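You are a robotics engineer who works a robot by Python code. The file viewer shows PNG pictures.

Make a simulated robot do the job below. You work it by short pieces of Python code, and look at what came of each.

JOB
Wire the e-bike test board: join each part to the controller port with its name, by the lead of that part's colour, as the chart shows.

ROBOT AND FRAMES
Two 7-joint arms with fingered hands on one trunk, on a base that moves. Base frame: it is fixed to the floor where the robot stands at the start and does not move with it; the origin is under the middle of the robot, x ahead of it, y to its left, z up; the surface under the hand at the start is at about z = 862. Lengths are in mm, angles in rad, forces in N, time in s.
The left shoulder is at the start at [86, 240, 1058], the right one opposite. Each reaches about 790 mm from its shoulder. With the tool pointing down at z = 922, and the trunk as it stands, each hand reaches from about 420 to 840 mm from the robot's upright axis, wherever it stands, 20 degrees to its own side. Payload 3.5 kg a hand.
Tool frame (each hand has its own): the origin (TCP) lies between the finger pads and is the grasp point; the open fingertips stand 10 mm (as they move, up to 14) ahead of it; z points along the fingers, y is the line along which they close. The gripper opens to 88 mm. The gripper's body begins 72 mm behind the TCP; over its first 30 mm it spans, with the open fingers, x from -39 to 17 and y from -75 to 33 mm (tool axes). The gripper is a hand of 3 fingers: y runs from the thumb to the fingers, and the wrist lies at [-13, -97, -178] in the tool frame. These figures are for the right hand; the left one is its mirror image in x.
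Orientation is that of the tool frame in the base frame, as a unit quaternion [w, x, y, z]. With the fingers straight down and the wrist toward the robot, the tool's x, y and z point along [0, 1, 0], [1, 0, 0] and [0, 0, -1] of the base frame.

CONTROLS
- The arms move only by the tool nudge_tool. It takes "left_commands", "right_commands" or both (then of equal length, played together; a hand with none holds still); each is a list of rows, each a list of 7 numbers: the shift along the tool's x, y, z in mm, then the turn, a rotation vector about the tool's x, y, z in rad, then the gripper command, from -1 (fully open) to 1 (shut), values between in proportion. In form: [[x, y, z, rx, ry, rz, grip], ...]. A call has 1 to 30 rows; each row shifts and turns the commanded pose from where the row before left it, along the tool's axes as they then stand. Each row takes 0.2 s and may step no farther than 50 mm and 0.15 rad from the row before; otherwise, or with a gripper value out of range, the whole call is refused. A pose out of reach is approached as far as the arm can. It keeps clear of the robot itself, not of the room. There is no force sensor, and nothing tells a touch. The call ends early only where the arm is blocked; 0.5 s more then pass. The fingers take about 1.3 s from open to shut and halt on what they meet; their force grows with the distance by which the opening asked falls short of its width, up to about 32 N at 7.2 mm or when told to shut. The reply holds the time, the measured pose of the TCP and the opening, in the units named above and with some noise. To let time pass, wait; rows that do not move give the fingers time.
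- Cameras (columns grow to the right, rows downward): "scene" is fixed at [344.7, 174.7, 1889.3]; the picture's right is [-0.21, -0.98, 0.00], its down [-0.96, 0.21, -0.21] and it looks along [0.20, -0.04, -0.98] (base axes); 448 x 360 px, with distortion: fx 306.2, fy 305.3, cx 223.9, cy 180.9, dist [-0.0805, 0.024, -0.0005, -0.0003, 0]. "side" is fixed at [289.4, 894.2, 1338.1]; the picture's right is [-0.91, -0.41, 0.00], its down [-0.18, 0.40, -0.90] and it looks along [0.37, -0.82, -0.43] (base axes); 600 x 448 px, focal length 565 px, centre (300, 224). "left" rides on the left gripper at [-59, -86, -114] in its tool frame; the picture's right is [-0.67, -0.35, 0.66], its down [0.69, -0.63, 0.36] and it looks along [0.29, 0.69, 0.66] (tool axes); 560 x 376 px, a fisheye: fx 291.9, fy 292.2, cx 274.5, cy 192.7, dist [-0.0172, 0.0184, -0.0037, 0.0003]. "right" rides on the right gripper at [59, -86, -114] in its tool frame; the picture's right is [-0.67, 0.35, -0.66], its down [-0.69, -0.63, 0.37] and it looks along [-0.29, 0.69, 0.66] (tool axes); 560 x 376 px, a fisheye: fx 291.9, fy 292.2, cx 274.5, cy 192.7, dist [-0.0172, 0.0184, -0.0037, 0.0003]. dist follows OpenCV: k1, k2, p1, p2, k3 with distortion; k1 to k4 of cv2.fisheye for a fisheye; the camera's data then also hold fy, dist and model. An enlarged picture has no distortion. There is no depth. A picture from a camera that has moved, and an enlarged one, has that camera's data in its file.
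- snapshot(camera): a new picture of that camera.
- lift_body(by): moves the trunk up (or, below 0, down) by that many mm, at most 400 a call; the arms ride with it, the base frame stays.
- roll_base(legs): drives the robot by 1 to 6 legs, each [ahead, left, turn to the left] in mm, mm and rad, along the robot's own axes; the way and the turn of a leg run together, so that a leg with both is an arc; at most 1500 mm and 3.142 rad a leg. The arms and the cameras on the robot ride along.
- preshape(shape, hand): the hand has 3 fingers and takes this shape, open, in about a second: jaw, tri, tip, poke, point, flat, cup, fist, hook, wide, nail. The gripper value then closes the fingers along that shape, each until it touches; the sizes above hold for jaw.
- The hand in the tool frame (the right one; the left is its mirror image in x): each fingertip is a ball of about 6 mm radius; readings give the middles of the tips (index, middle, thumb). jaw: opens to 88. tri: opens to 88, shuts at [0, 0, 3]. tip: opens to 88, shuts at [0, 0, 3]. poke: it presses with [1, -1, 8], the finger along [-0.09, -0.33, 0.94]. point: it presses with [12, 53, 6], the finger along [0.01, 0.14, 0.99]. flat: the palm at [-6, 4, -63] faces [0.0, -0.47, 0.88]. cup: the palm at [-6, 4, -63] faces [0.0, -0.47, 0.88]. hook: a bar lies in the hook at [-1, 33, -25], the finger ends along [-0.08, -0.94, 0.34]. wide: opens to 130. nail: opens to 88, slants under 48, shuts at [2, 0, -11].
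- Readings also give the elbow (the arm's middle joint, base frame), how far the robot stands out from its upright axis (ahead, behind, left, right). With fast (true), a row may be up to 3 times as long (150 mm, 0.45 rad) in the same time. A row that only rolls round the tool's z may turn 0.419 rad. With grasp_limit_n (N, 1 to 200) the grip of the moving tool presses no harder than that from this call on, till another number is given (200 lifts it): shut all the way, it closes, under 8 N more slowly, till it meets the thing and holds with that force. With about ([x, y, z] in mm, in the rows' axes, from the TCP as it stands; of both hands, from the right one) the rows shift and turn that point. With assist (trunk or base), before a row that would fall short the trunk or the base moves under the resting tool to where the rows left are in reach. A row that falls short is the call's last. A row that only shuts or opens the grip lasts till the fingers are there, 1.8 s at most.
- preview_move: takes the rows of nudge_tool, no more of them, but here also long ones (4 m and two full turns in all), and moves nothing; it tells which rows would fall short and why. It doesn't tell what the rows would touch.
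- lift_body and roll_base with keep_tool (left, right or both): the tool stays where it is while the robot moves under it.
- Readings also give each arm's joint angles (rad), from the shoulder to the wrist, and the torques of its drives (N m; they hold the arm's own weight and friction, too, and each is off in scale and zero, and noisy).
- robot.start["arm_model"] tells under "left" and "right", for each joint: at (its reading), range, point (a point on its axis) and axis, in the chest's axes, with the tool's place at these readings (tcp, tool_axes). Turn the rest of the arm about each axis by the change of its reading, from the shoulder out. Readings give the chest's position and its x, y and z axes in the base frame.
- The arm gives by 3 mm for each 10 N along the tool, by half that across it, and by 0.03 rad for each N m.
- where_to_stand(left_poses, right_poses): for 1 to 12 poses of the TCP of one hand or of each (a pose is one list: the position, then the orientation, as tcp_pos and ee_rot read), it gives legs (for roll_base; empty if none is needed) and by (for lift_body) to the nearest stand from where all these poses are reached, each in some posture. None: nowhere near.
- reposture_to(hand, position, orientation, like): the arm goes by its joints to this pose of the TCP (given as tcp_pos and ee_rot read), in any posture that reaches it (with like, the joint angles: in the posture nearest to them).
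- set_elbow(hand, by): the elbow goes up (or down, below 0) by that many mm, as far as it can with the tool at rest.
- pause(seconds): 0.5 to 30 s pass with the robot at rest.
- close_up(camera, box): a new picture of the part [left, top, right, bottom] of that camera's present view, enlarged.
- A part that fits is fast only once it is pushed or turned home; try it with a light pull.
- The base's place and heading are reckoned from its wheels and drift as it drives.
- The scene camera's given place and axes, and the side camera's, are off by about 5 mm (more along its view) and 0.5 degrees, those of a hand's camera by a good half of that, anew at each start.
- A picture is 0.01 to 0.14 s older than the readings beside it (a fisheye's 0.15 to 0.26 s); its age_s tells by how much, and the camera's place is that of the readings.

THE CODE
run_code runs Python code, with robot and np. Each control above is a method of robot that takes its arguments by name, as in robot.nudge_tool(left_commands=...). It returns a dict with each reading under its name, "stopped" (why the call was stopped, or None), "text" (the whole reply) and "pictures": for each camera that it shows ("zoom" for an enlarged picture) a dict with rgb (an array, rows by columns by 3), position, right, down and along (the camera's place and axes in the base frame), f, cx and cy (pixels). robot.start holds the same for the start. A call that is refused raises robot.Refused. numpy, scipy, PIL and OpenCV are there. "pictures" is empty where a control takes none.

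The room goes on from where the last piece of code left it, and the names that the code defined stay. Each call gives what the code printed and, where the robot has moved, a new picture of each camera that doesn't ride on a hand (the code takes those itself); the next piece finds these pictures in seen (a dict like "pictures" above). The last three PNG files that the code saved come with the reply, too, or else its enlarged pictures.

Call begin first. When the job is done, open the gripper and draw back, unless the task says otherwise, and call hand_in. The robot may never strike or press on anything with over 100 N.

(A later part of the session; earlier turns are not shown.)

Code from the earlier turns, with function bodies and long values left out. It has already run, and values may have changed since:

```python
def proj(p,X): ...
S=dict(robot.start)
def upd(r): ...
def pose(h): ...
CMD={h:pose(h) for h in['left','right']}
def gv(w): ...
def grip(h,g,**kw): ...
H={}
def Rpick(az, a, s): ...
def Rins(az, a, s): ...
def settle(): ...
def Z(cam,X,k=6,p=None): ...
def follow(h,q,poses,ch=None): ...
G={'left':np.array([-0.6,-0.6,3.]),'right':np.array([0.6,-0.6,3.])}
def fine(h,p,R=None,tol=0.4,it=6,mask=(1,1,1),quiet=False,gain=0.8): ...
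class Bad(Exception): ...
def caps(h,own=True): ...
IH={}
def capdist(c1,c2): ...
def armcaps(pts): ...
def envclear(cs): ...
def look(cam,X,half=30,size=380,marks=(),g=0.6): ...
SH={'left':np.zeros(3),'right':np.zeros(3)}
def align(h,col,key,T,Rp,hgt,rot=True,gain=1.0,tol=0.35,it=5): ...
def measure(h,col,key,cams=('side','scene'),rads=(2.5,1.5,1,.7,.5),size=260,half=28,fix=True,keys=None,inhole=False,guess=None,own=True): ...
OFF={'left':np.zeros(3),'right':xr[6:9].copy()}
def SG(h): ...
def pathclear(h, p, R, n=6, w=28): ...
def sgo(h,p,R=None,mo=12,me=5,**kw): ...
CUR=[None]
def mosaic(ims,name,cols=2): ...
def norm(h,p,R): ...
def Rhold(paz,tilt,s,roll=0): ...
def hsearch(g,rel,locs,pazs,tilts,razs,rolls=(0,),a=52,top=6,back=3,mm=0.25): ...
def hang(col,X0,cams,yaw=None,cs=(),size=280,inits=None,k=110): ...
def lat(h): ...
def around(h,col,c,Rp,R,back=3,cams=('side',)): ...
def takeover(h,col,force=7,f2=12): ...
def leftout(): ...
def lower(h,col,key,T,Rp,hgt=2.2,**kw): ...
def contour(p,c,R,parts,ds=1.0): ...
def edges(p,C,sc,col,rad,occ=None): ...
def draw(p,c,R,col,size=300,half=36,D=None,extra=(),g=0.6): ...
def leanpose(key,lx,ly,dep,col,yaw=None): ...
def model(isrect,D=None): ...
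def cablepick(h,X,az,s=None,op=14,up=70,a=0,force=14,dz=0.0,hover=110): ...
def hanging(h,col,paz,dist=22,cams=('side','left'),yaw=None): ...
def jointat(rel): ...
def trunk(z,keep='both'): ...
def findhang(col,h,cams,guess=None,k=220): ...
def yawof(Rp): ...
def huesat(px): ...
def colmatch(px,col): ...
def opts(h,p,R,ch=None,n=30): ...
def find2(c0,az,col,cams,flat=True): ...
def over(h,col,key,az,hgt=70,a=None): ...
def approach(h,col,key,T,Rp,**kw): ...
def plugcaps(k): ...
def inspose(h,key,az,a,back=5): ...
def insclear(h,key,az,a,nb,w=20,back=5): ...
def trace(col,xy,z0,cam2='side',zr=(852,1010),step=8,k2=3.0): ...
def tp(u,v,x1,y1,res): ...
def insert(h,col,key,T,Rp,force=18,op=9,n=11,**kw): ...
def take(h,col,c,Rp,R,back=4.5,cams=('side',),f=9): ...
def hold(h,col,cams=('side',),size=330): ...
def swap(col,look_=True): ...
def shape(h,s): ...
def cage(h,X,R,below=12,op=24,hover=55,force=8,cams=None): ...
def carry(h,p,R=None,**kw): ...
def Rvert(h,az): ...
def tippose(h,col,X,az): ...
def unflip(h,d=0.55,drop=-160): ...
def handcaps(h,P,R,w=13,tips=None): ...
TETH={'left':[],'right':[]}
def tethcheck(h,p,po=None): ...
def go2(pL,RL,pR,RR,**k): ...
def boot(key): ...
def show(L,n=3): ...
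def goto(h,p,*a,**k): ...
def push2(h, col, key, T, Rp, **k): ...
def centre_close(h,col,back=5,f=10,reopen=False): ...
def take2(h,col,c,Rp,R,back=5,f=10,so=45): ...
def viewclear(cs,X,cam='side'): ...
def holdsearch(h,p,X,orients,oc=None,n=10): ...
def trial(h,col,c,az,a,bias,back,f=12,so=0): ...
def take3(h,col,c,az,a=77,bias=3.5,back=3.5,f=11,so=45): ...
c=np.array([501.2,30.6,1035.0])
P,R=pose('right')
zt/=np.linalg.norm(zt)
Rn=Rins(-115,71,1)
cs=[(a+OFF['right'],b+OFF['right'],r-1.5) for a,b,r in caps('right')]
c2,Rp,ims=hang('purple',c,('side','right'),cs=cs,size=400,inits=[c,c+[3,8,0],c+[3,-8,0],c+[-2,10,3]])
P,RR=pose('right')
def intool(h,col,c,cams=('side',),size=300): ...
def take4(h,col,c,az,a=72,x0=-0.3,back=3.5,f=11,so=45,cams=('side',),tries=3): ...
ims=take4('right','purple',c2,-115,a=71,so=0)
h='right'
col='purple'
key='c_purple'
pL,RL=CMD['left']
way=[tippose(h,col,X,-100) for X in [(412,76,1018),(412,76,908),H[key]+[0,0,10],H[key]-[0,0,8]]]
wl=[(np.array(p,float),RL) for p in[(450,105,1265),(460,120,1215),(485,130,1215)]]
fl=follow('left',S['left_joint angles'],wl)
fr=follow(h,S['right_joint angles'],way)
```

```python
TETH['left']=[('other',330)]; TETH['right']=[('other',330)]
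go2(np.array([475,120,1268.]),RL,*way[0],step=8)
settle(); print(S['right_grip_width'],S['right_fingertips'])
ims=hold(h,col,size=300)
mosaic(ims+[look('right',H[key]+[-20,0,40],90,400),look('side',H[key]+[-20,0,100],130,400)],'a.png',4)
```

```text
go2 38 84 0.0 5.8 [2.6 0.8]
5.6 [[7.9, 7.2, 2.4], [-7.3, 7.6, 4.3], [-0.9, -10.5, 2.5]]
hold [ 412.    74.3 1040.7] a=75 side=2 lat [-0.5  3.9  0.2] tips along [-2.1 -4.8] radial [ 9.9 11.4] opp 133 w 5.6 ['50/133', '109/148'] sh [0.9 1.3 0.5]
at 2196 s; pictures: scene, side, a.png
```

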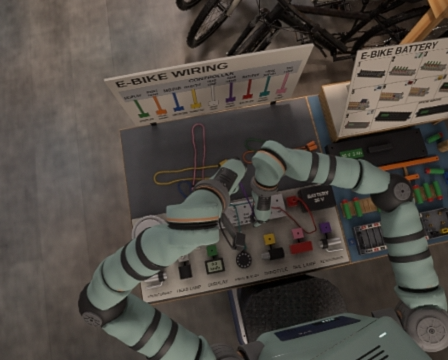

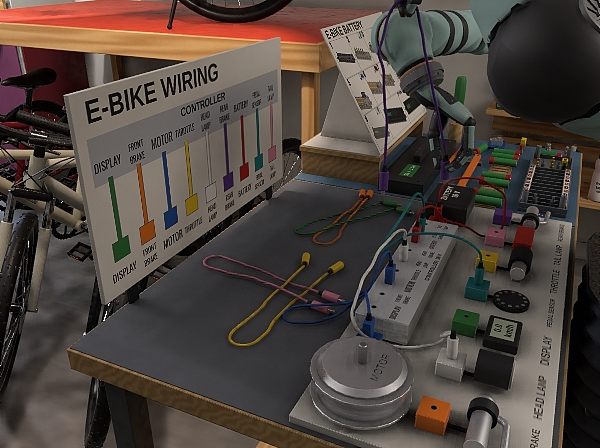

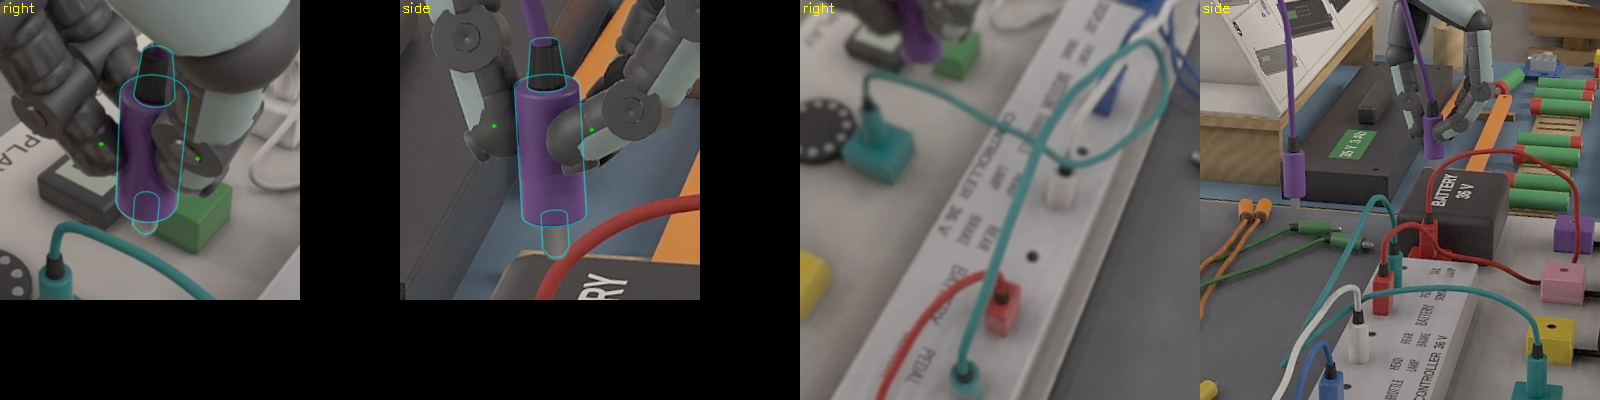

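```python
go2(np.array([480,125,1225.]),RL,*tippose(h,col,(412,78,912),-100),step=6)
settle(); print(S['right_grip_width'],S['right_fingertips'])
i0=look('side',H[key]+[-20,0,50],90,400)
carry(h,*tippose(h,col,H[key]+[0,0,14],-100),step=4); settle(); print(S['right_grip_width'],S['right_fingertips'])
CUR[0]=key; kw=dict(cams=('side',),size=330); kw3=dict(cams=('side','left'),size=330)
T,Rp,ims=measure(h,col,key,**kw3)
mosaic(ims+[i0,look('side',H[key]+[-20,0,100],160,400)],'a.png',3)
```

```text
go2 46 36 0.0 0.1 [2.8 1.9]
0.1 [[7.8, 1.7, 2.3], [-8.3, 1.7, 3.5], [-0.1, -1.9, 2.4]]
0.1 [[7.9, 0.1, 3.5], [-7.2, -0.3, 1.7], [1.2, -1.8, 2.4]]
tip [ 1.3  1.9 15.7] lean [-1.2  4.2] 3/128 25/144 20/165 a=79 ct [-1.4  1.8  7.1] sh [ 1.5  0.7 -0.1][1, 1] w 0.1 err [ 1.5 -1.7  2.1] tq 12.8
at 2207 s; pictures: scene, side, a.png
```

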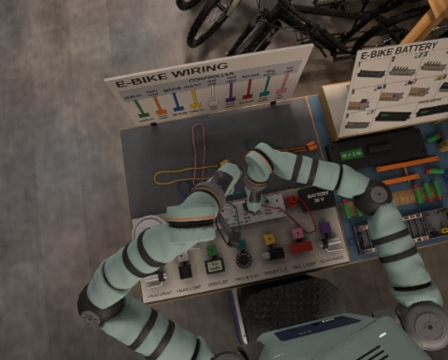

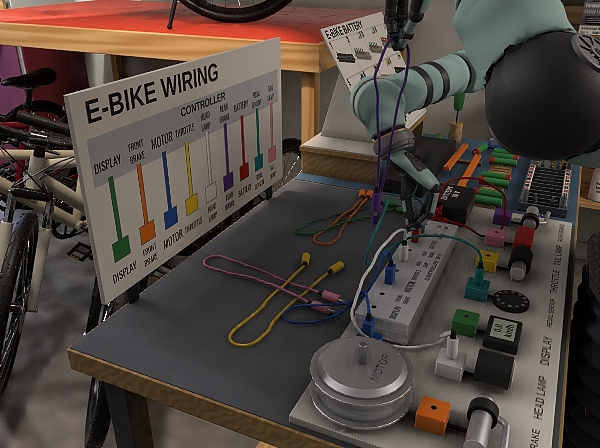

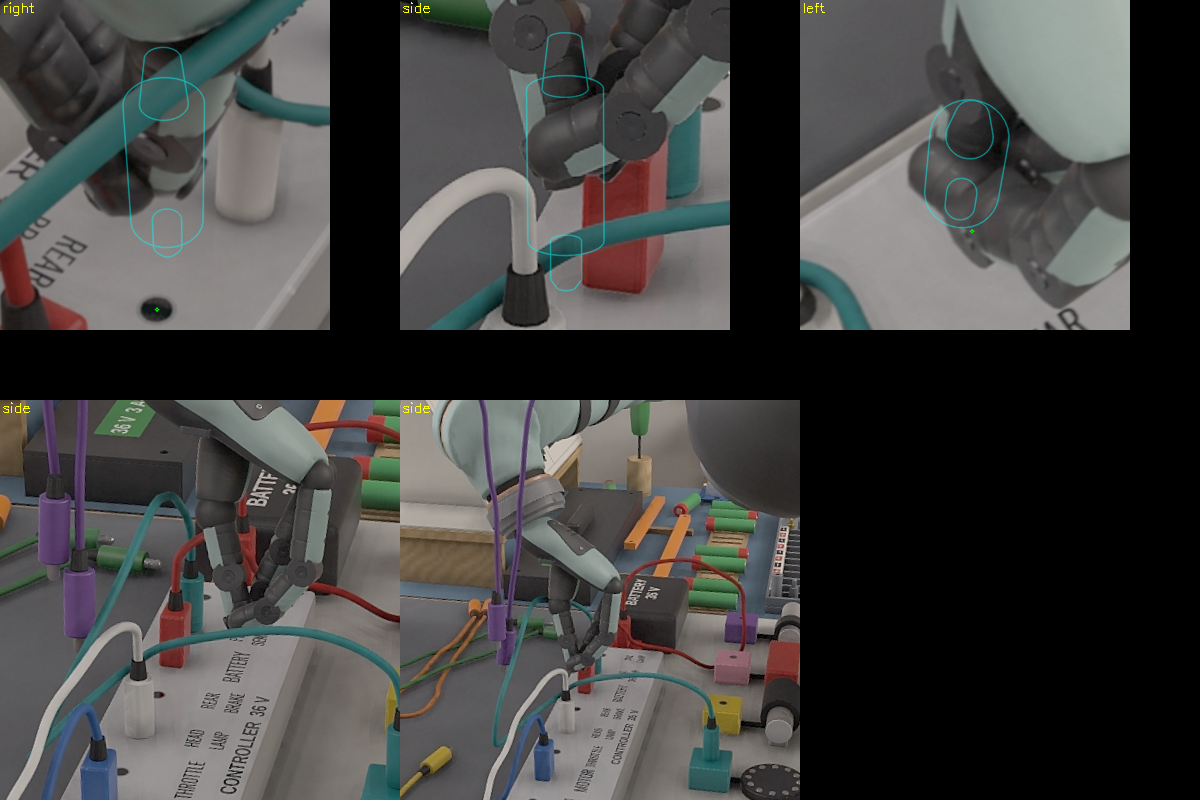

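```python
CUR[0]=None
P,R=CMD['right']; goto('right',P+[-41,-2,0],R,step=5,quiet=True); goto('right',P+[-41,-2,110],R,step=10,quiet=True); settle()
PL,_=pose('left'); print(PL,S['left_fingertips'],S['left_grip_width'])
mosaic([look('left',PL,45,500),look('side',PL,60,500),look('side',PL-[0,0,140],170,500)],'a.png',3)
```

```text
[ 481.6  127.6 1224.7] [[-7.4, 4.5, 3.2], [7.4, -2.2, 1.4], [-1.3, -1.4, 2.3]] 0.0
at 2217 s; pictures: scene, side, a.png
```

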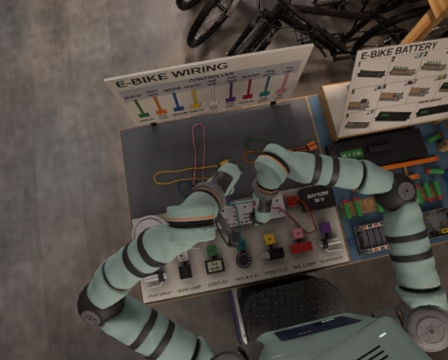

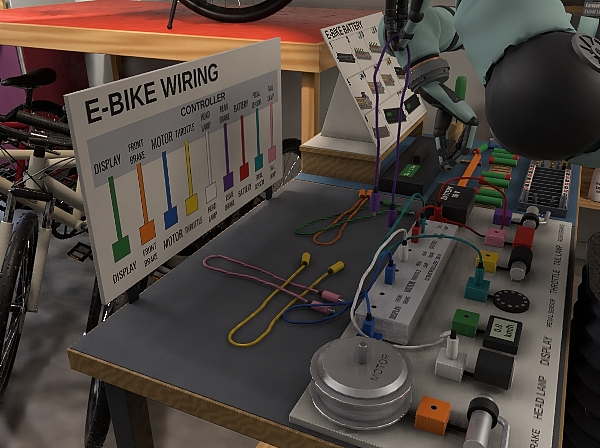

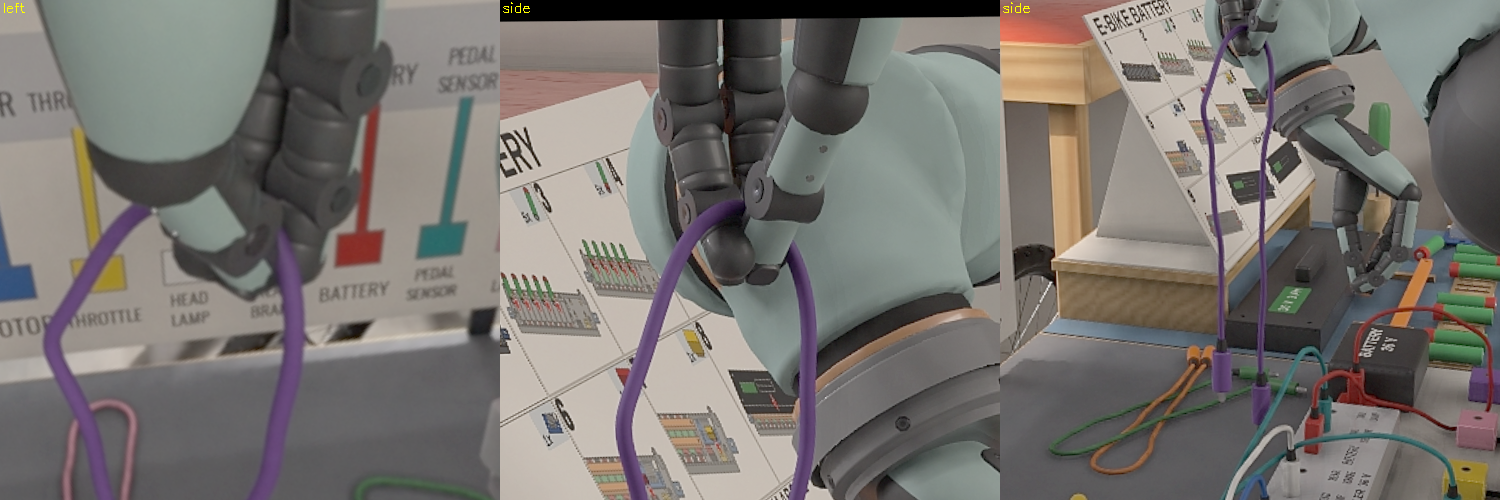

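```python
TETH['left']=[];TETH['right']=[]
Rn=Rins(-115,71,1)
print(sgo('right',[470,-25,1050],Rn,step=12))
goto('left',[480,125,1285],RL,step=8,quiet=True); print(sgo('left',[517,37,1283],RL,step=7)); upd(robot.pause(seconds=3))
way=[tippose(h,col,X,-100) for X in [(412,78,1018),(412,78,912),H[key]+[0,0,14],H[key]-[0,0,8]]]
wl=[(np.array(p,float),RL) for p in[(490,120,1243),(498,125,1135),(505,125,1135)]]
fl=follow('left',S['left_joint angles'],wl); fr=follow(h,S['right_joint angles'],way)
for o in fl: print(round(o[0],2),round(o[1],1),o[2].round(2),o[3][3].round(0))
for i,j in[(0,0),(1,1),(2,2),(2,3)]:
    cl=handcaps('left',*wl[i],4)+armcaps(fl[i][3]); cr=handcaps('right',*way[j],8)+armcaps(fr[j][3])
    print(i,j,'d',round(np.linalg.norm(wl[i][0]-way[j][0])),'cap',round(capdist(cl,cr)),'view',round(viewclear(cl,H[key]+[0,0,15])),'env',round(envclear(cl[6:])))
mosaic([look('side',[505,35,1036],70,450),look('right',[505,35,1036],70,450)],'a.png',3)
```

```text
(48.0, 90.3)
(83.8, 262.4)
0.68 0.0 [ 1.71  1.17 -0.73  1.83  2.11 -1.63  0.93] [ 291.  426. 1247.]
0.49 0.0 [ 1.42  1.2  -0.73  2.02  1.84 -1.42  0.89] [ 283.  450. 1187.]
0.52 0.0 [ 1.42  1.18 -0.73  1.99  1.84 -1.42  0.87] [ 286.  447. 1186.]
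0 0 d 216 cap 13 view 102 env 253
1 1 d 218 cap 18 view 58 env 182
2 2 d 207 cap 17 view 56 env 184
2 3 d 228 cap 26 view 56 env 184
at 2230 s; pictures: scene, side, a.png
```

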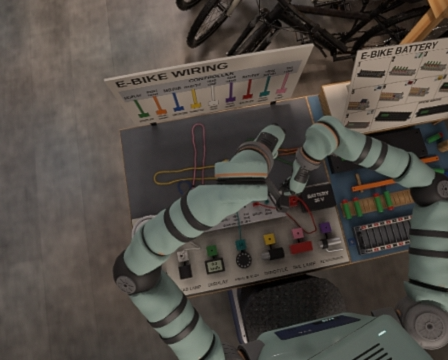

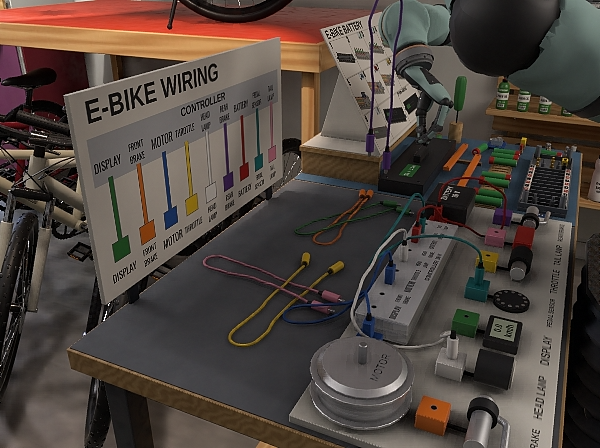

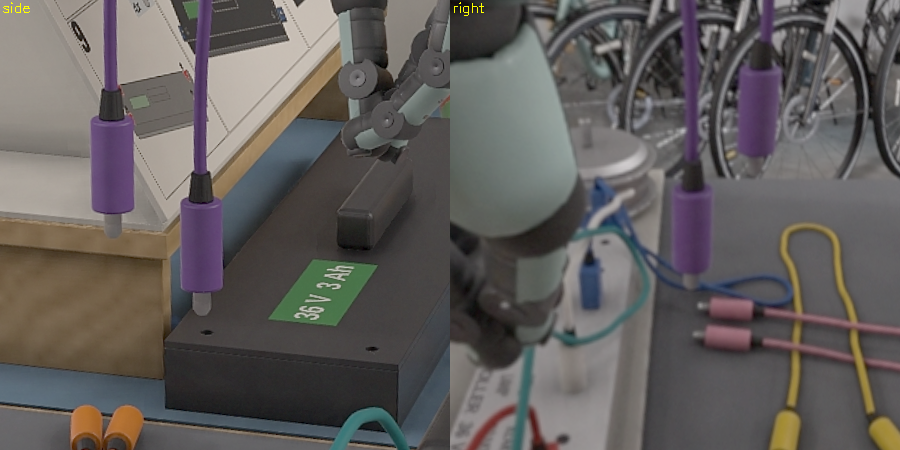

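```python
c,Rp,ims=hang('purple',[507,35,1031],('side','right'),size=300)
print(pose('left')[0]-c, np.linalg.norm(pose('left')[0]-c))
ims2=take4('right','purple',c,-115,a=71,so=35)
mosaic(ims+ims2,'a.png',6)
```

```text
hang [ 509.8   46.5 1033.2] lean [-0.5  1.3] yaw 180.0 ['132/146', '110/160'] [array([-1. ,  0.5,  0.9])]
[  8.6   -7.32 249.78] 250.03832068187785
(71.1, 84.6)
hang [ 509.9   46.7 1032.9] lean [-1.4  3.9] yaw 0.1 ['130/147', '67/131'] [array([0.3, 0.3, 0.2])]
 in tool [0.8 1.4 7.1] at tips [-0.4  1.1  3. ]
x0 -0.3 y [ 9.1  9.6 -8. ] w 4.7
hold [ 507.5   48.  1033.6] a=76 side=-1 lat [-0.5  4.2  3.1] tips along [-3.3 -4.9] radial [ 9.2 12. ] opp 126 w 4.7 ['67/133', '94/148'] sh [1.2 1.7 1.2]
at 2247 s; pictures: scene, side, a.png
```

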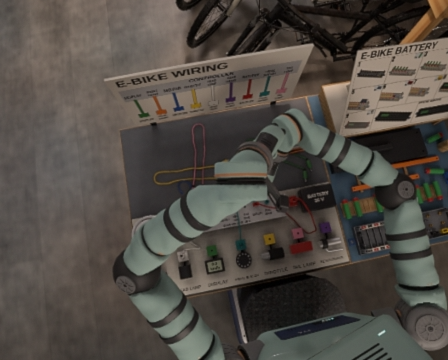

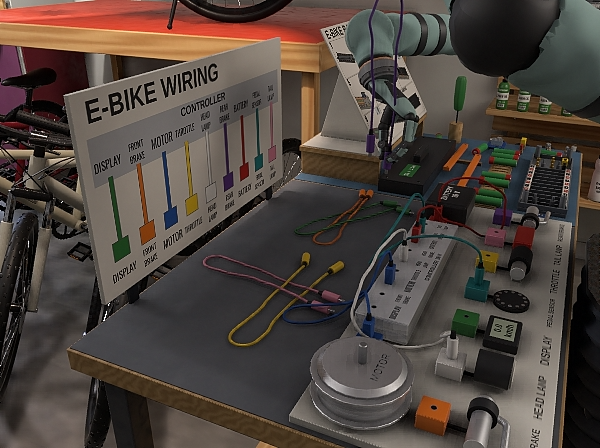

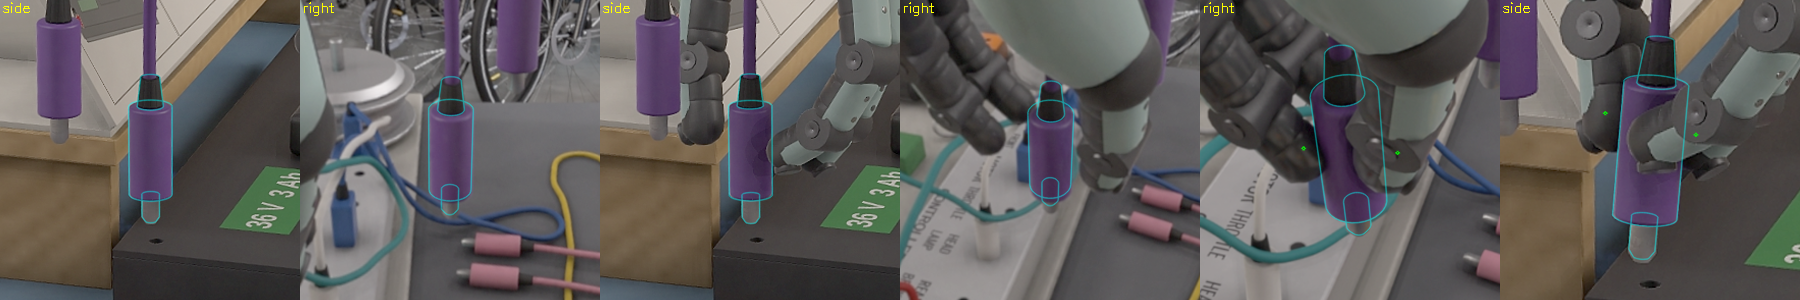

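```python
TETH['left']=[('other',238)]; TETH['right']=[('other',238)]
def chk(h):
    w=S[h+'_grip_width']; t=np.array(S[h+'_fingertips'])[:,1]; print('w',w,t)
    if t[:2].mean()-t[2]<11: raise Bad('LOST from '+h)
go2(np.array([485,128,1250.]),RL,*tippose(h,col,(412,78,1018),-100),step=8); settle(); chk(h)
go2(np.array([495,130,1140.]),RL,*tippose(h,col,(412,78,912),-100),step=6); settle(); chk(h)
i0=look('side',H[key]+[-20,0,50],90,400)
go2(np.array([505,130,1138.]),RL,*tippose(h,col,H[key]+[0,0,14],-100),step=4); settle(); chk(h)
CUR[0]=key
T,Rp,ims=measure(h,col,key,**kw3)
mosaic(ims+[i0,look('side',H[key]+[-20,0,100],160,400)],'a.png',3)
```

```text
go2 33 85 0.0 4.8 [4.3 1.9]
w 4.7 [ 9.1  9.6 -8.1]
go2 32 36 0.0 4.7 [3.5 2.8]
w 4.7 [ 9.1  9.6 -7.8]
go2 34 18 0.0 4.3 [4.4 0.9]
w 4.3 [ 7.9 10.  -7.6]
tip [ 1.7 -0.2 14.4] lean [0.  1.9] 38/132 84/144 68/163 a=78 ct [-0.   1.8  6.3] sh [-0.2  0.9  0.8][1, 1] w 4.3 err [ 0.8 -0.6 -0.1] tq 13.1
at 2260 s; pictures: scene, side, a.png
```

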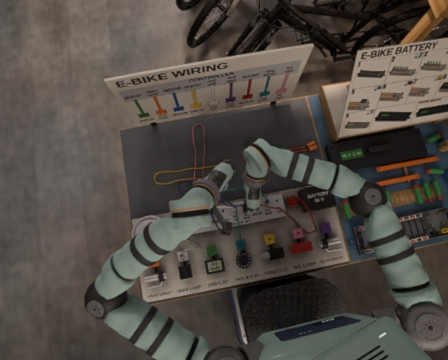

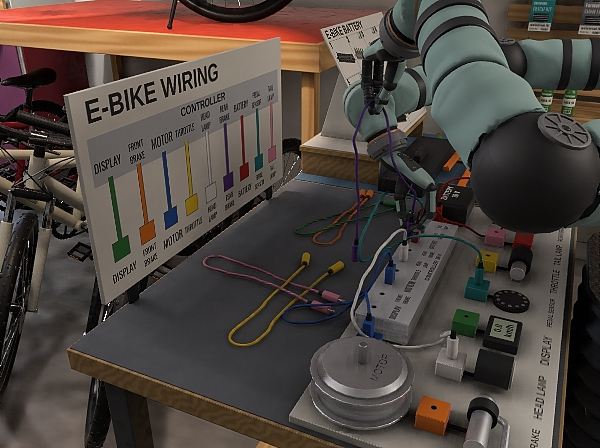

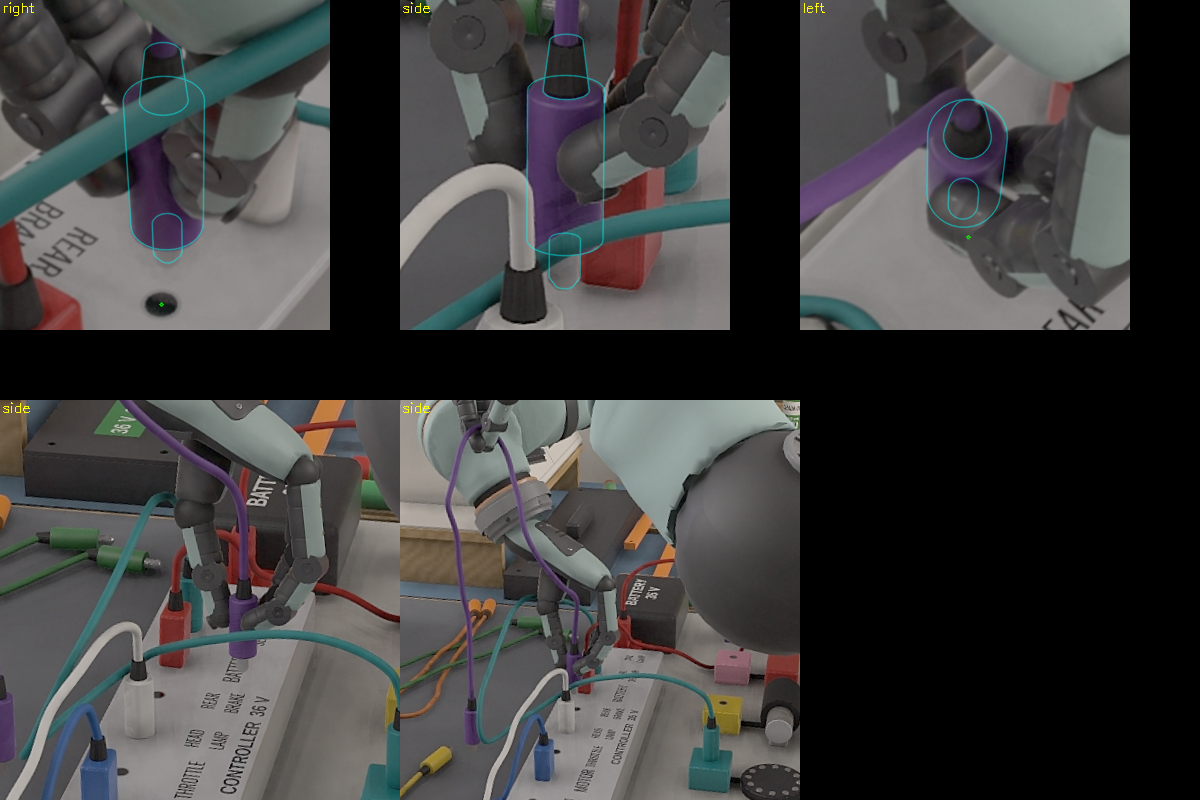

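```python
goto('left',CMD['left'][0]+[0,0,-12],step=4,quiet=True)
align(h,col,key,T,Rp,6); T,Rp,i2=measure(h,col,key,**kw3); chk(h)
T,Rp=lower(h,col,key,T,Rp,**kw3); T,Rp,i3=measure(h,col,key,**kw3); chk(h)
mosaic(i2+i3,'a.png',3)
```

```text
tip [-0.5 -0.1  6. ] lean [ 0.2 -0. ] 31/132 84/141 67/166 a=78 ct [-0.3  2.9  4.5] sh [1.2 1.3 0.4][1, 1] w 4.3 err [ 0.3 -1.8 -1.8] tq 12.9
w 4.3 [ 7.9 10.  -7.6]
tip [ 0.2 -0.5  2.1] lean [ 0.6 -0.8] 43/133 81/141 63/166 a=77 ct [1.6 2.9 5.6] sh [1.5 2.  0.8][0, 1] w 4.3 err [ 0.3 -1.1 -0.9] tq 12.9
tip [ 0.2 -0.6  2.1] lean [ 0.6 -0.9] 42/133 78/141 58/166 a=77 ct [1.6 2.9 5.5] sh [1.5 2.  0.8][0, 1] w 4.3 err [ 0.3 -1.1 -0.9] tq 12.9
w 4.3 [ 7.9 10.  -7.6]
at 2266 s; pictures: scene, side, a.png
```

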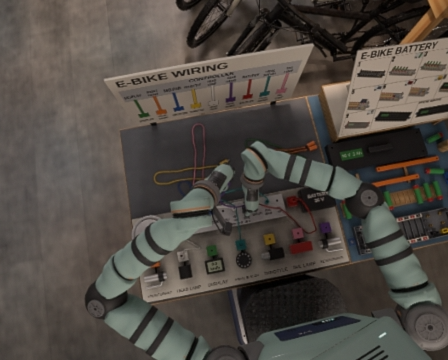

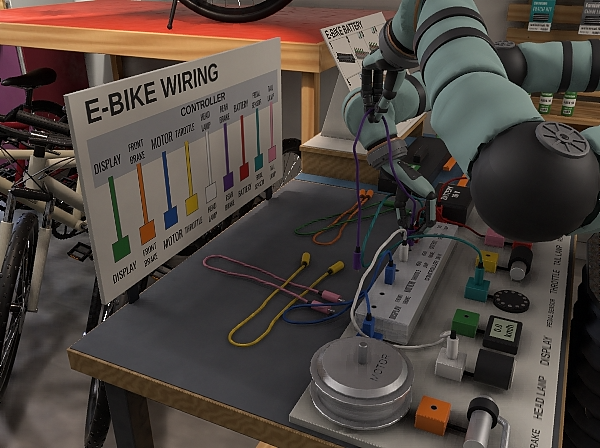

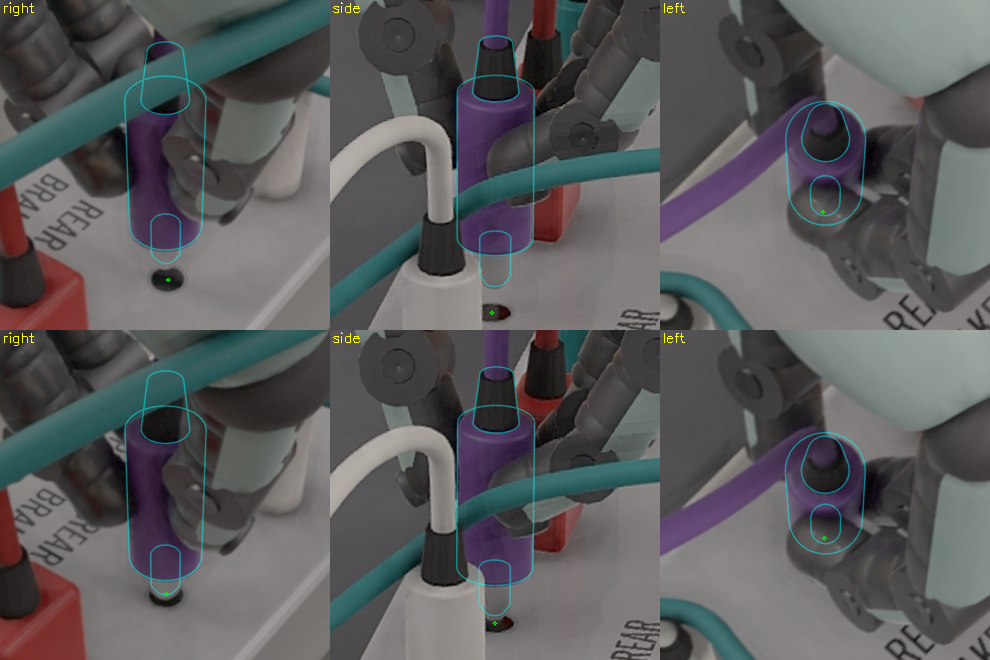

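```python
P,R=pose(h); pc=pathclear(h,P-32*R[:,2]+[0,0,48],R); print(pc)
assert pc[0]>8
ok,T,Rp,ims=insert(h,col,key,T,Rp,force=12,**kw3)
mosaic(ims,'a.png',3)
```

```text
(12.4, 20.0)
tip [ 0.   0.3 -0.1] lean [ 1.7 -0.7] 54/133 82/141 60/165 a=78 ct [0.7 3.3 5.5] sh [1.1 1.7 0.8][0, 1] w 4.7 err [ 0.6 -1.4  0.1] tq 12.4
tip [ 0.1  0.4 -1.3] lean [ 1.7 -0.1] 64/132 80/141 51/165 a=78 ct [0.6 2.1 6.5] sh [0.2 1.  0.8][] w 4.6 err [ 0.3 -0.7  1.6] tq 11.6
tip [ 0.2  0.1 -2.5] lean [ 1.5 -1.5] 44/134 72/142 58/164 a=77 ct [0.1 2.1 4.6] sh [0.  0.7 0.6][] w 4.7 err [ 0.2 -0.4  0.9] tq 11.3
tip [ 0.1  0.  -3.5] lean [ 0.7 -0.3] 49/132 68/141 63/167 a=78 ct [-0.5  1.9  5.5] sh [0.7 1.  0.5][] w 4.9 err [-0.9 -2.   3.1] tq 10.5
tip [ 0.1  0.  -4.5] lean [ 0.2 -0.9] 52/133 71/141 64/168 a=77 ct [0.3 3.9 3.6] sh [1.6 1.7 0.5][] w 5.3 err [ 0.3 -1.7  2.7] tq 9.9
tip [ 0.1 -0.  -7.4] lean [ 0.2 -0.5] 57/132 62/141 70/168 a=78 ct [0.3 2.4 4.5] sh [ 1.4  0.8 -0.2][] w 5.1 err [-1.  -0.8  3.6] tq 10.2
tip [-0.   0.1 -9. ] lean [-0.   0.7] 46/133 46/141 74/169 a=79 ct [-0.9  2.7  5.4] sh [0.  0.3 0.2][] w 5.1 err [ 0.3 -1.9  4.5] tq 9.8
depth 9.0 of 8.5
pull test: tip [ 0.1  0.1 -8.5] lean [-0.7  0.4] 46/131 59/141 79/168 a=78 ct [2.  3.1 7.6] sh [0.6 1.4 0.9][] w 4.9 err [ 1.  -0.3 -1.8] tq 16.1
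ok True ['c_white', 'c_blue', 'p_blue', 'p_white', 'c_red', 'p_red', 'c_teal', 'p_teal', 'c_purple']
at 2288 s; pictures: scene, side, a.png
```

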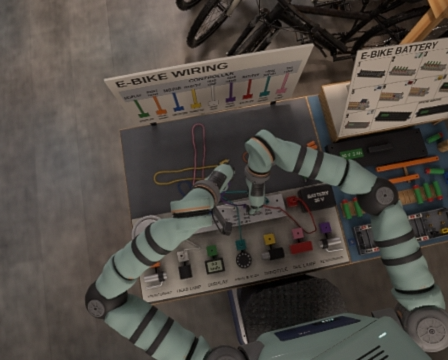

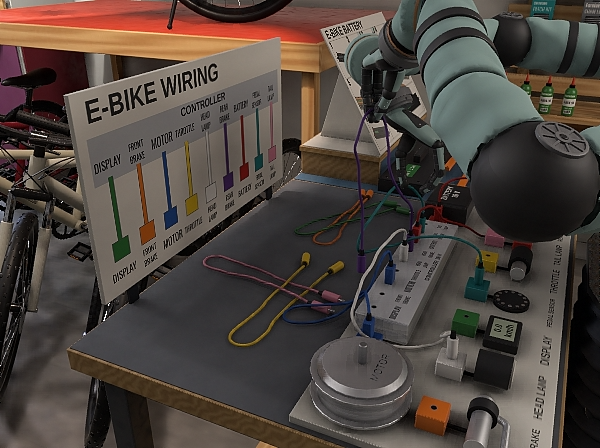

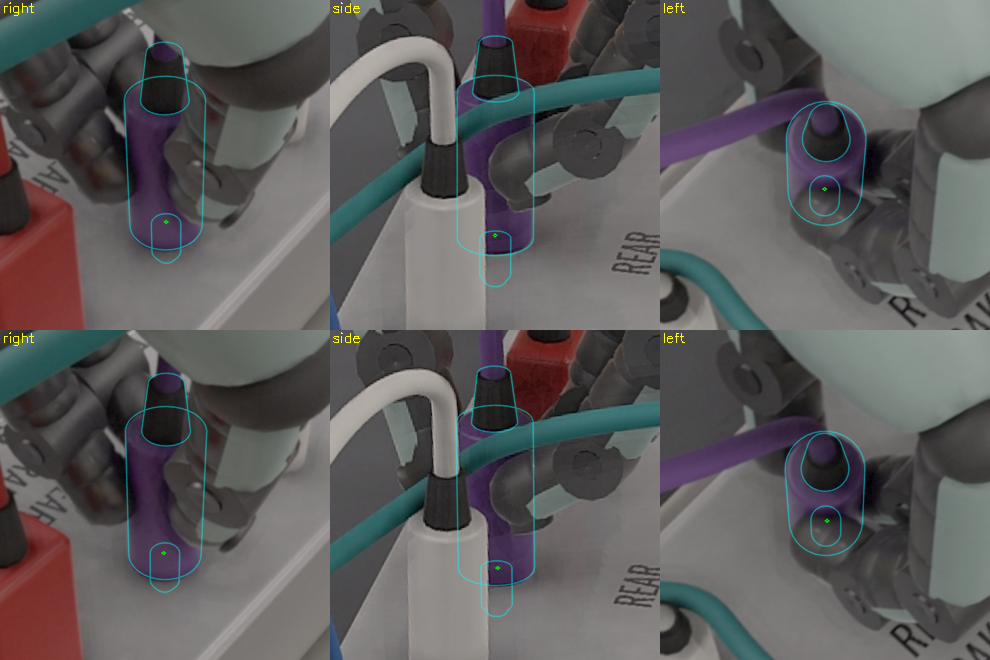

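```python
CUR[0]=None; TETH['right']=[]; TETH['left']=[(boot('c_purple'),223)]
Rn=Rins(-115,71,1)
print(sgo('right',CMD['right'][0]+[0,-25,35],step=10,mo=8)); print(sgo('right',[480,-70,1040],Rn,step=12))
pl=np.array([512,30,1141.]); print(np.linalg.norm(pl-boot('c_purple')))
print(follow('left',S['left_joint angles'],[(pl,RL)])[0][:3])
fl=follow('left',S['left_joint angles'],[(pl,RL)])[0]; cl=handcaps('left',pl,RL,4)+armcaps(fl[3])
for az in(-90,-100,-115,-130):
    R=Rins(az,71,1); p=np.array([522,32,925.]); fr=follow('right',S['right_joint angles'],[(p,R)])[0]; cr=handcaps('right',p,R,26)+armcaps(fr[3])
    print(az,round(fr[0],2),round(fr[1],1),round(capdist(cl,cr)),round(envclear(cr[6:])),round(viewclear(cl,p)))
```

```text
(11.6, 54.4)
(57.8, 81.6)
222.01145344668106
(np.float64(0.536756699338254), np.float64(3.982086484503276e-13), array([ 1.59,  0.91, -0.85,  1.89,  1.72, -1.51,  1.08]))
-90 0.16 2.2 19 22 67
-100 0.58 0.0 40 21 67
-115 0.81 0.0 52 24 67
-130 0.92 0.0 48 31 67
at 2293 s; pictures: scene, side
```

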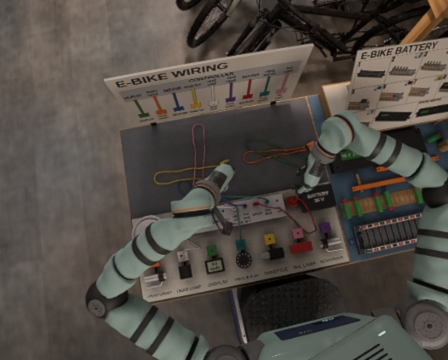

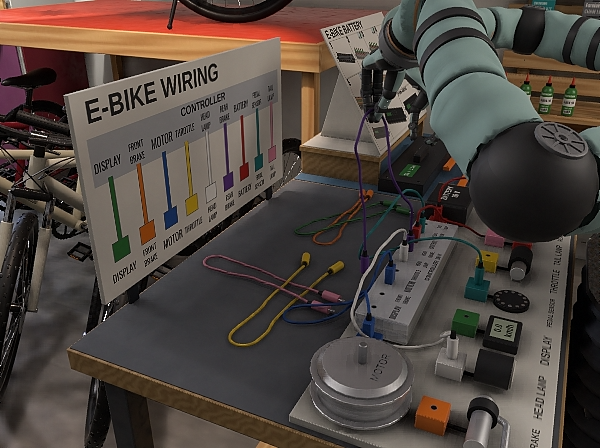

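```python
print(sgo('right',[495,-95,1040],Rn,step=12))
print(sgo('left',[512,32,1136],RL,step=6)); upd(robot.pause(seconds=3))
c,Rp,ims=hang('purple',[522,42,917],('side','right'),size=300)
mosaic(ims+[look('side',[490,50,1000],150,500),look('right',[510,40,930],80,500)],'a.png',4)
```

```text
(177.1, 61.5)
(101.4, 183.3)
hang [505.8  55.6 905.4] lean [-0.8  3.8] yaw 0.0 ['114/142', '0/138'] [array([-0., -0., -0.])]
at 2301 s; pictures: scene, side, a.png
```

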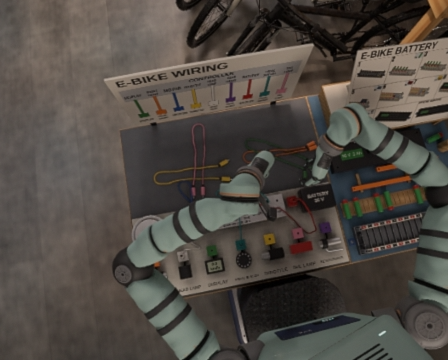

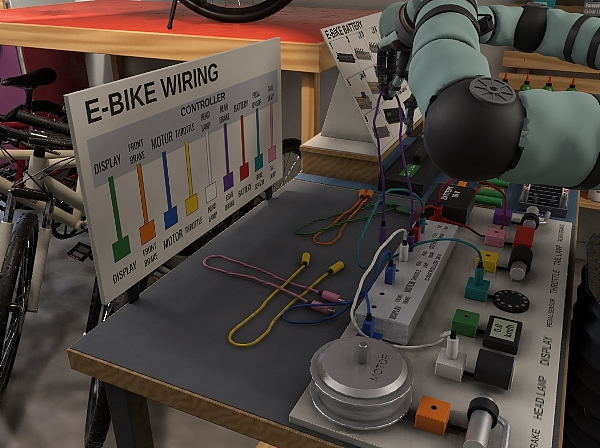

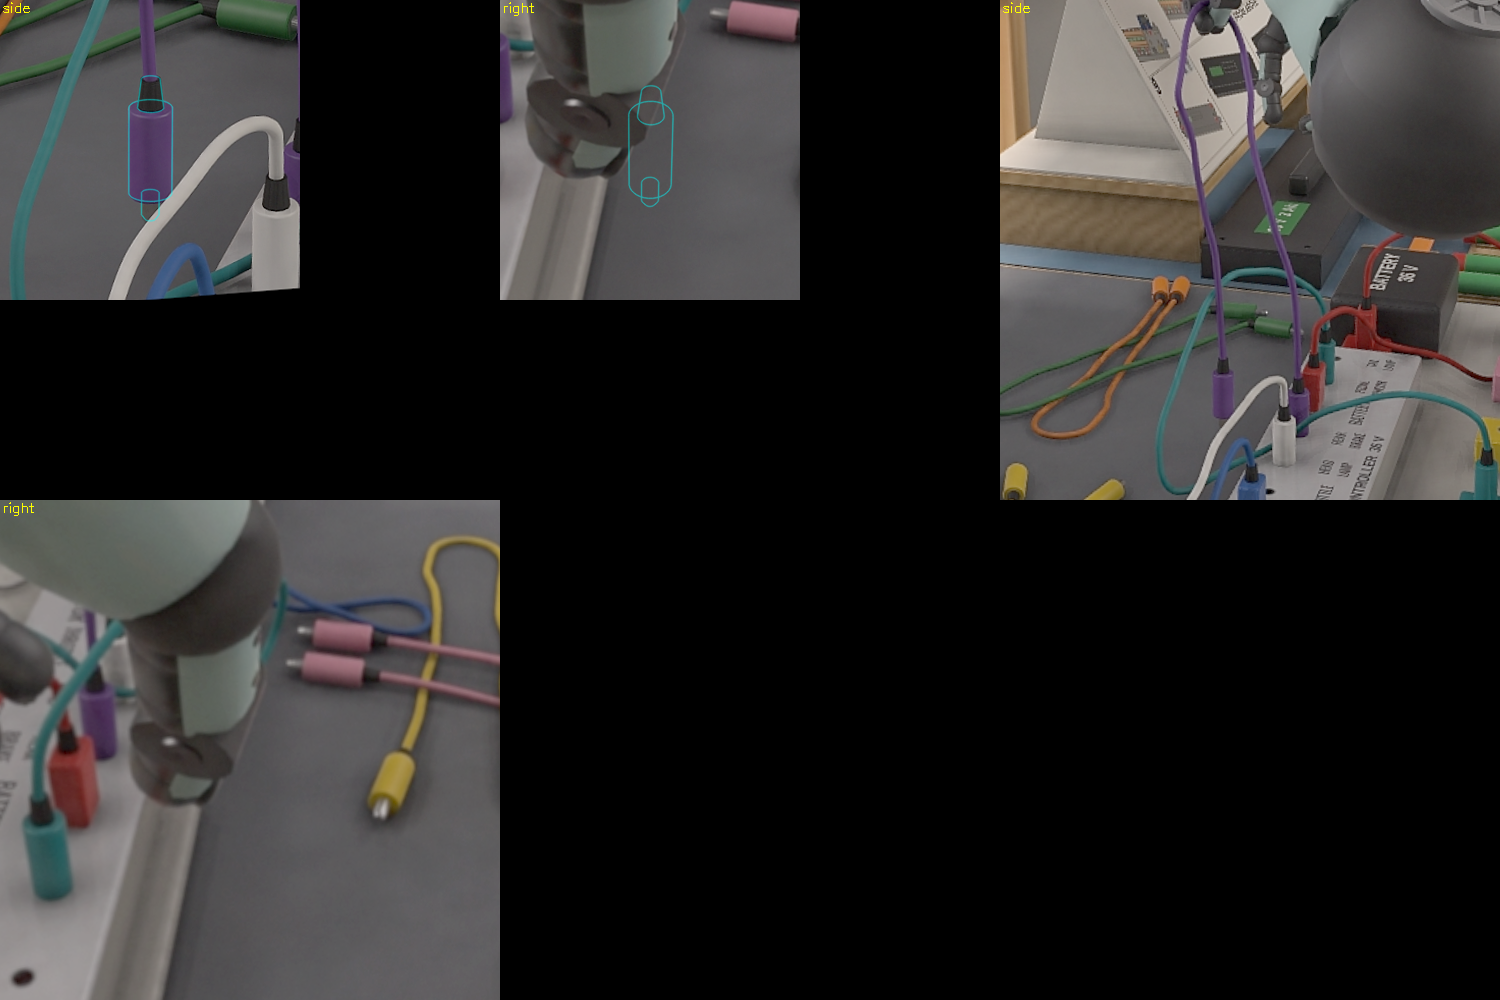

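```python
X=np.array([500,75,930.])
mosaic([look('left',X,110,600),look('side',X+[0,0,30],80,600),look('scene',X,130,600)],'a.png',3)
```

```text
at 2301 s; pictures: a.png
```

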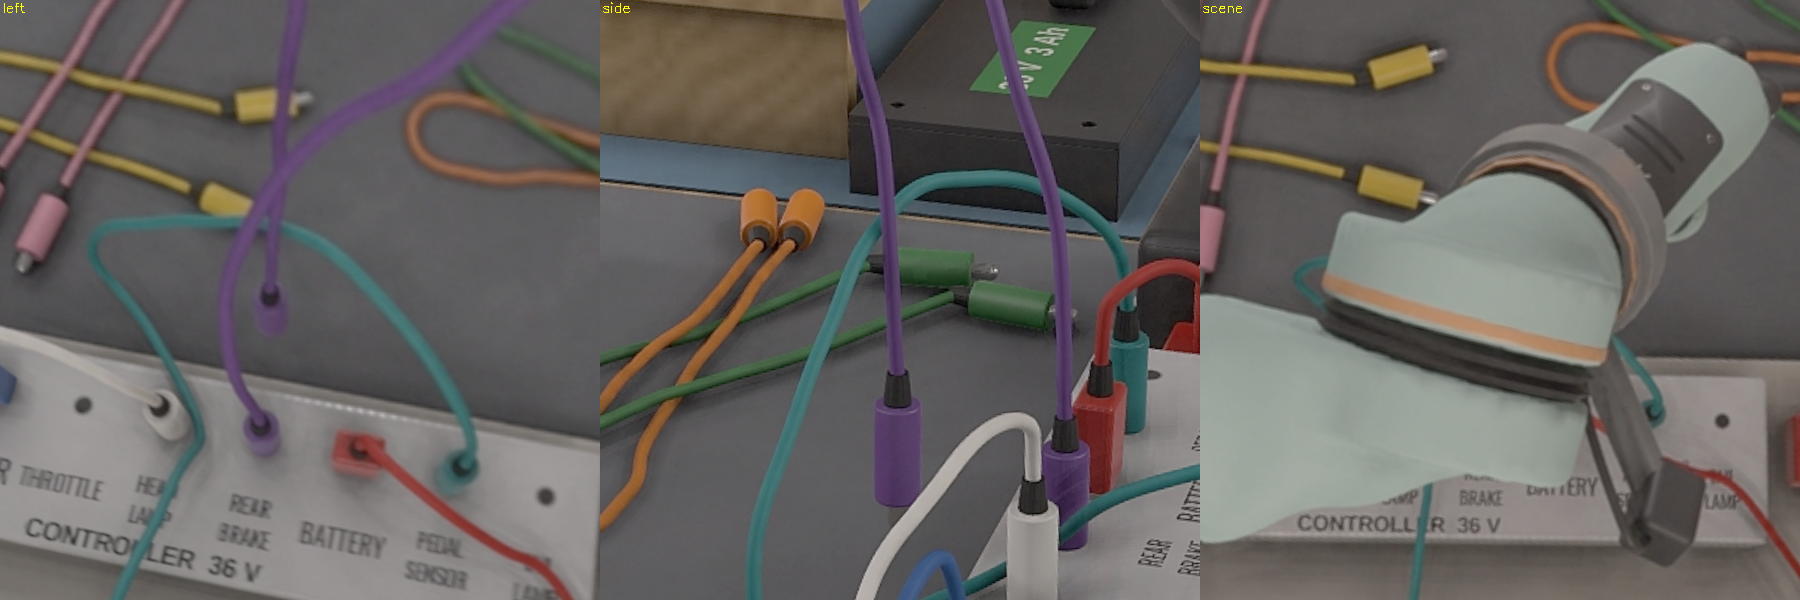

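```python
pl=Z('left',np.array([510,120,920.]),k=1.6); ps=Z('side',np.array([510,120,920.]),k=4)
ml=colmatch(pl['rgb'].astype(np.float32),'teal')>0.5; ms=colmatch(ps['rgb'].astype(np.float32),'teal')>0.5
g=np.mgrid[455:570:2.,0:220:2.,852:1010:2.].reshape(3,-1).T
def inm(p,m,X):
    u=proj(p,X).round().astype(int); ok=(u[:,0]>=0)&(u[:,0]<m.shape[1])&(u[:,1]>=0)&(u[:,1]<m.shape[0]); r=np.zeros(len(X),bool); r[ok]=m[u[ok,1],u[ok,0]]; return r
V=g[inm(pl,ml,g)&inm(ps,ms,g)]
from scipy.cluster.hierarchy import fclusterdata
for y0 in range(0,220,15):
    W=V[(V[:,1]>=y0)&(V[:,1]<y0+15)]
    if len(W)>1:
        l=fclusterdata(W,6,'distance'); print(y0,[(W[l==k].mean(0).round(0).tolist(),int((l==k).sum())) for k in set(l)])
c,Rp,ims=hang('purple',[500,80,917],('side','left'),size=300)
```

```text
0 [([461.0, 4.0, 866.0], 68), ([455.0, 6.0, 918.0], 19), ([456.0, 13.0, 958.0], 18)]
15 [([463.0, 21.0, 969.0], 49)]
30 [([478.0, 38.0, 982.0], 57)]
45 [([487.0, 52.0, 987.0], 62), ([547.0, 57.0, 854.0], 10)]
60 [([540.0, 69.0, 887.0], 317), ([497.0, 67.0, 989.0], 80), ([509.0, 73.0, 973.0], 5)]
75 [([526.0, 80.0, 929.0], 393), ([498.0, 77.0, 992.0], 8)]
90 [([493.0, 99.0, 1001.0], 14), ([510.0, 101.0, 968.0], 155)]
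105 [([466.0, 115.0, 901.0], 22), ([510.0, 112.0, 964.0], 415)]
120 [([490.0, 134.0, 893.0], 6), ([479.0, 126.0, 898.0], 31), ([488.0, 122.0, 1007.0], 8), ([513.0, 127.0, 950.0], 321)]
135 [([515.0, 141.0, 940.0], 213), ([492.0, 138.0, 893.0], 20), ([501.0, 147.0, 889.0], 11)]
150 [([513.0, 156.0, 912.0], 151)]
hang [498.2  84.  920.1] lean [-0.4  0.5] yaw 0.0 ['97/141', '130/168'] [array([ 0.4, -2. , -0. ])]
at 2301 s; pictures: 4438_zoom.png, 4439_zoom.png, 4441_zoom.png
```

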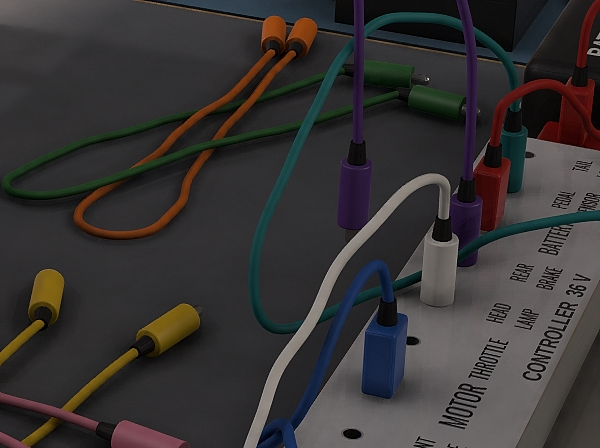

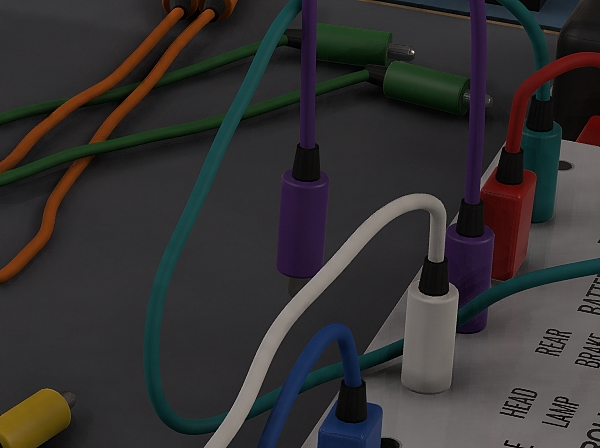

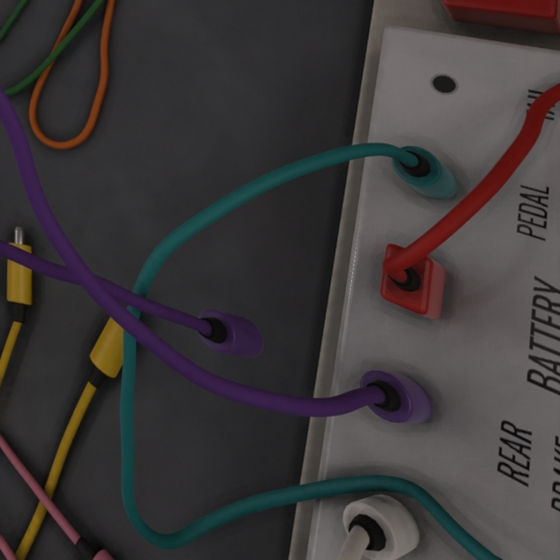

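```python
def onsphere(key,x,y,L):
    b=boot(key); return np.array([x,y,b[2]+np.sqrt(L*L-(x-b[0])**2-(y-b[1])**2)])
ims=[]
for x,y in[(487,120),(494,160),(532,155),(542,100),(540,25)]:
    p=onsphere('c_purple',x,y,217); print(p.round(0),sgo('left',p,RL,step=6)); settle(); ims.append(look('side',[510,100,940],90,370))
upd(robot.pause(seconds=3))
mosaic(ims+[look('left',[510,80,930],110,370)],'a.png',3)
c,Rp,i2=hang('purple',[548,45,905],('side','left'),size=300); mosaic(i2,'b.png')
```

```text
[ 487.  120. 1144.] (117.1, 191.6)
[ 494.  160. 1131.] (187.5, 183.5)
[ 532.  155. 1121.] (218.1, 183.4)
[ 542.  100. 1130.] (171.3, 192.2)
[ 540.   25. 1124.] (96.9, 186.0)
hang [526.4  60.1 898.4] lean [-1.5  6. ] yaw 0.1 ['128/142', '0/167'] [array([0., 0., 0.])]
at 2321 s; pictures: scene, side, a.png, b.png
```

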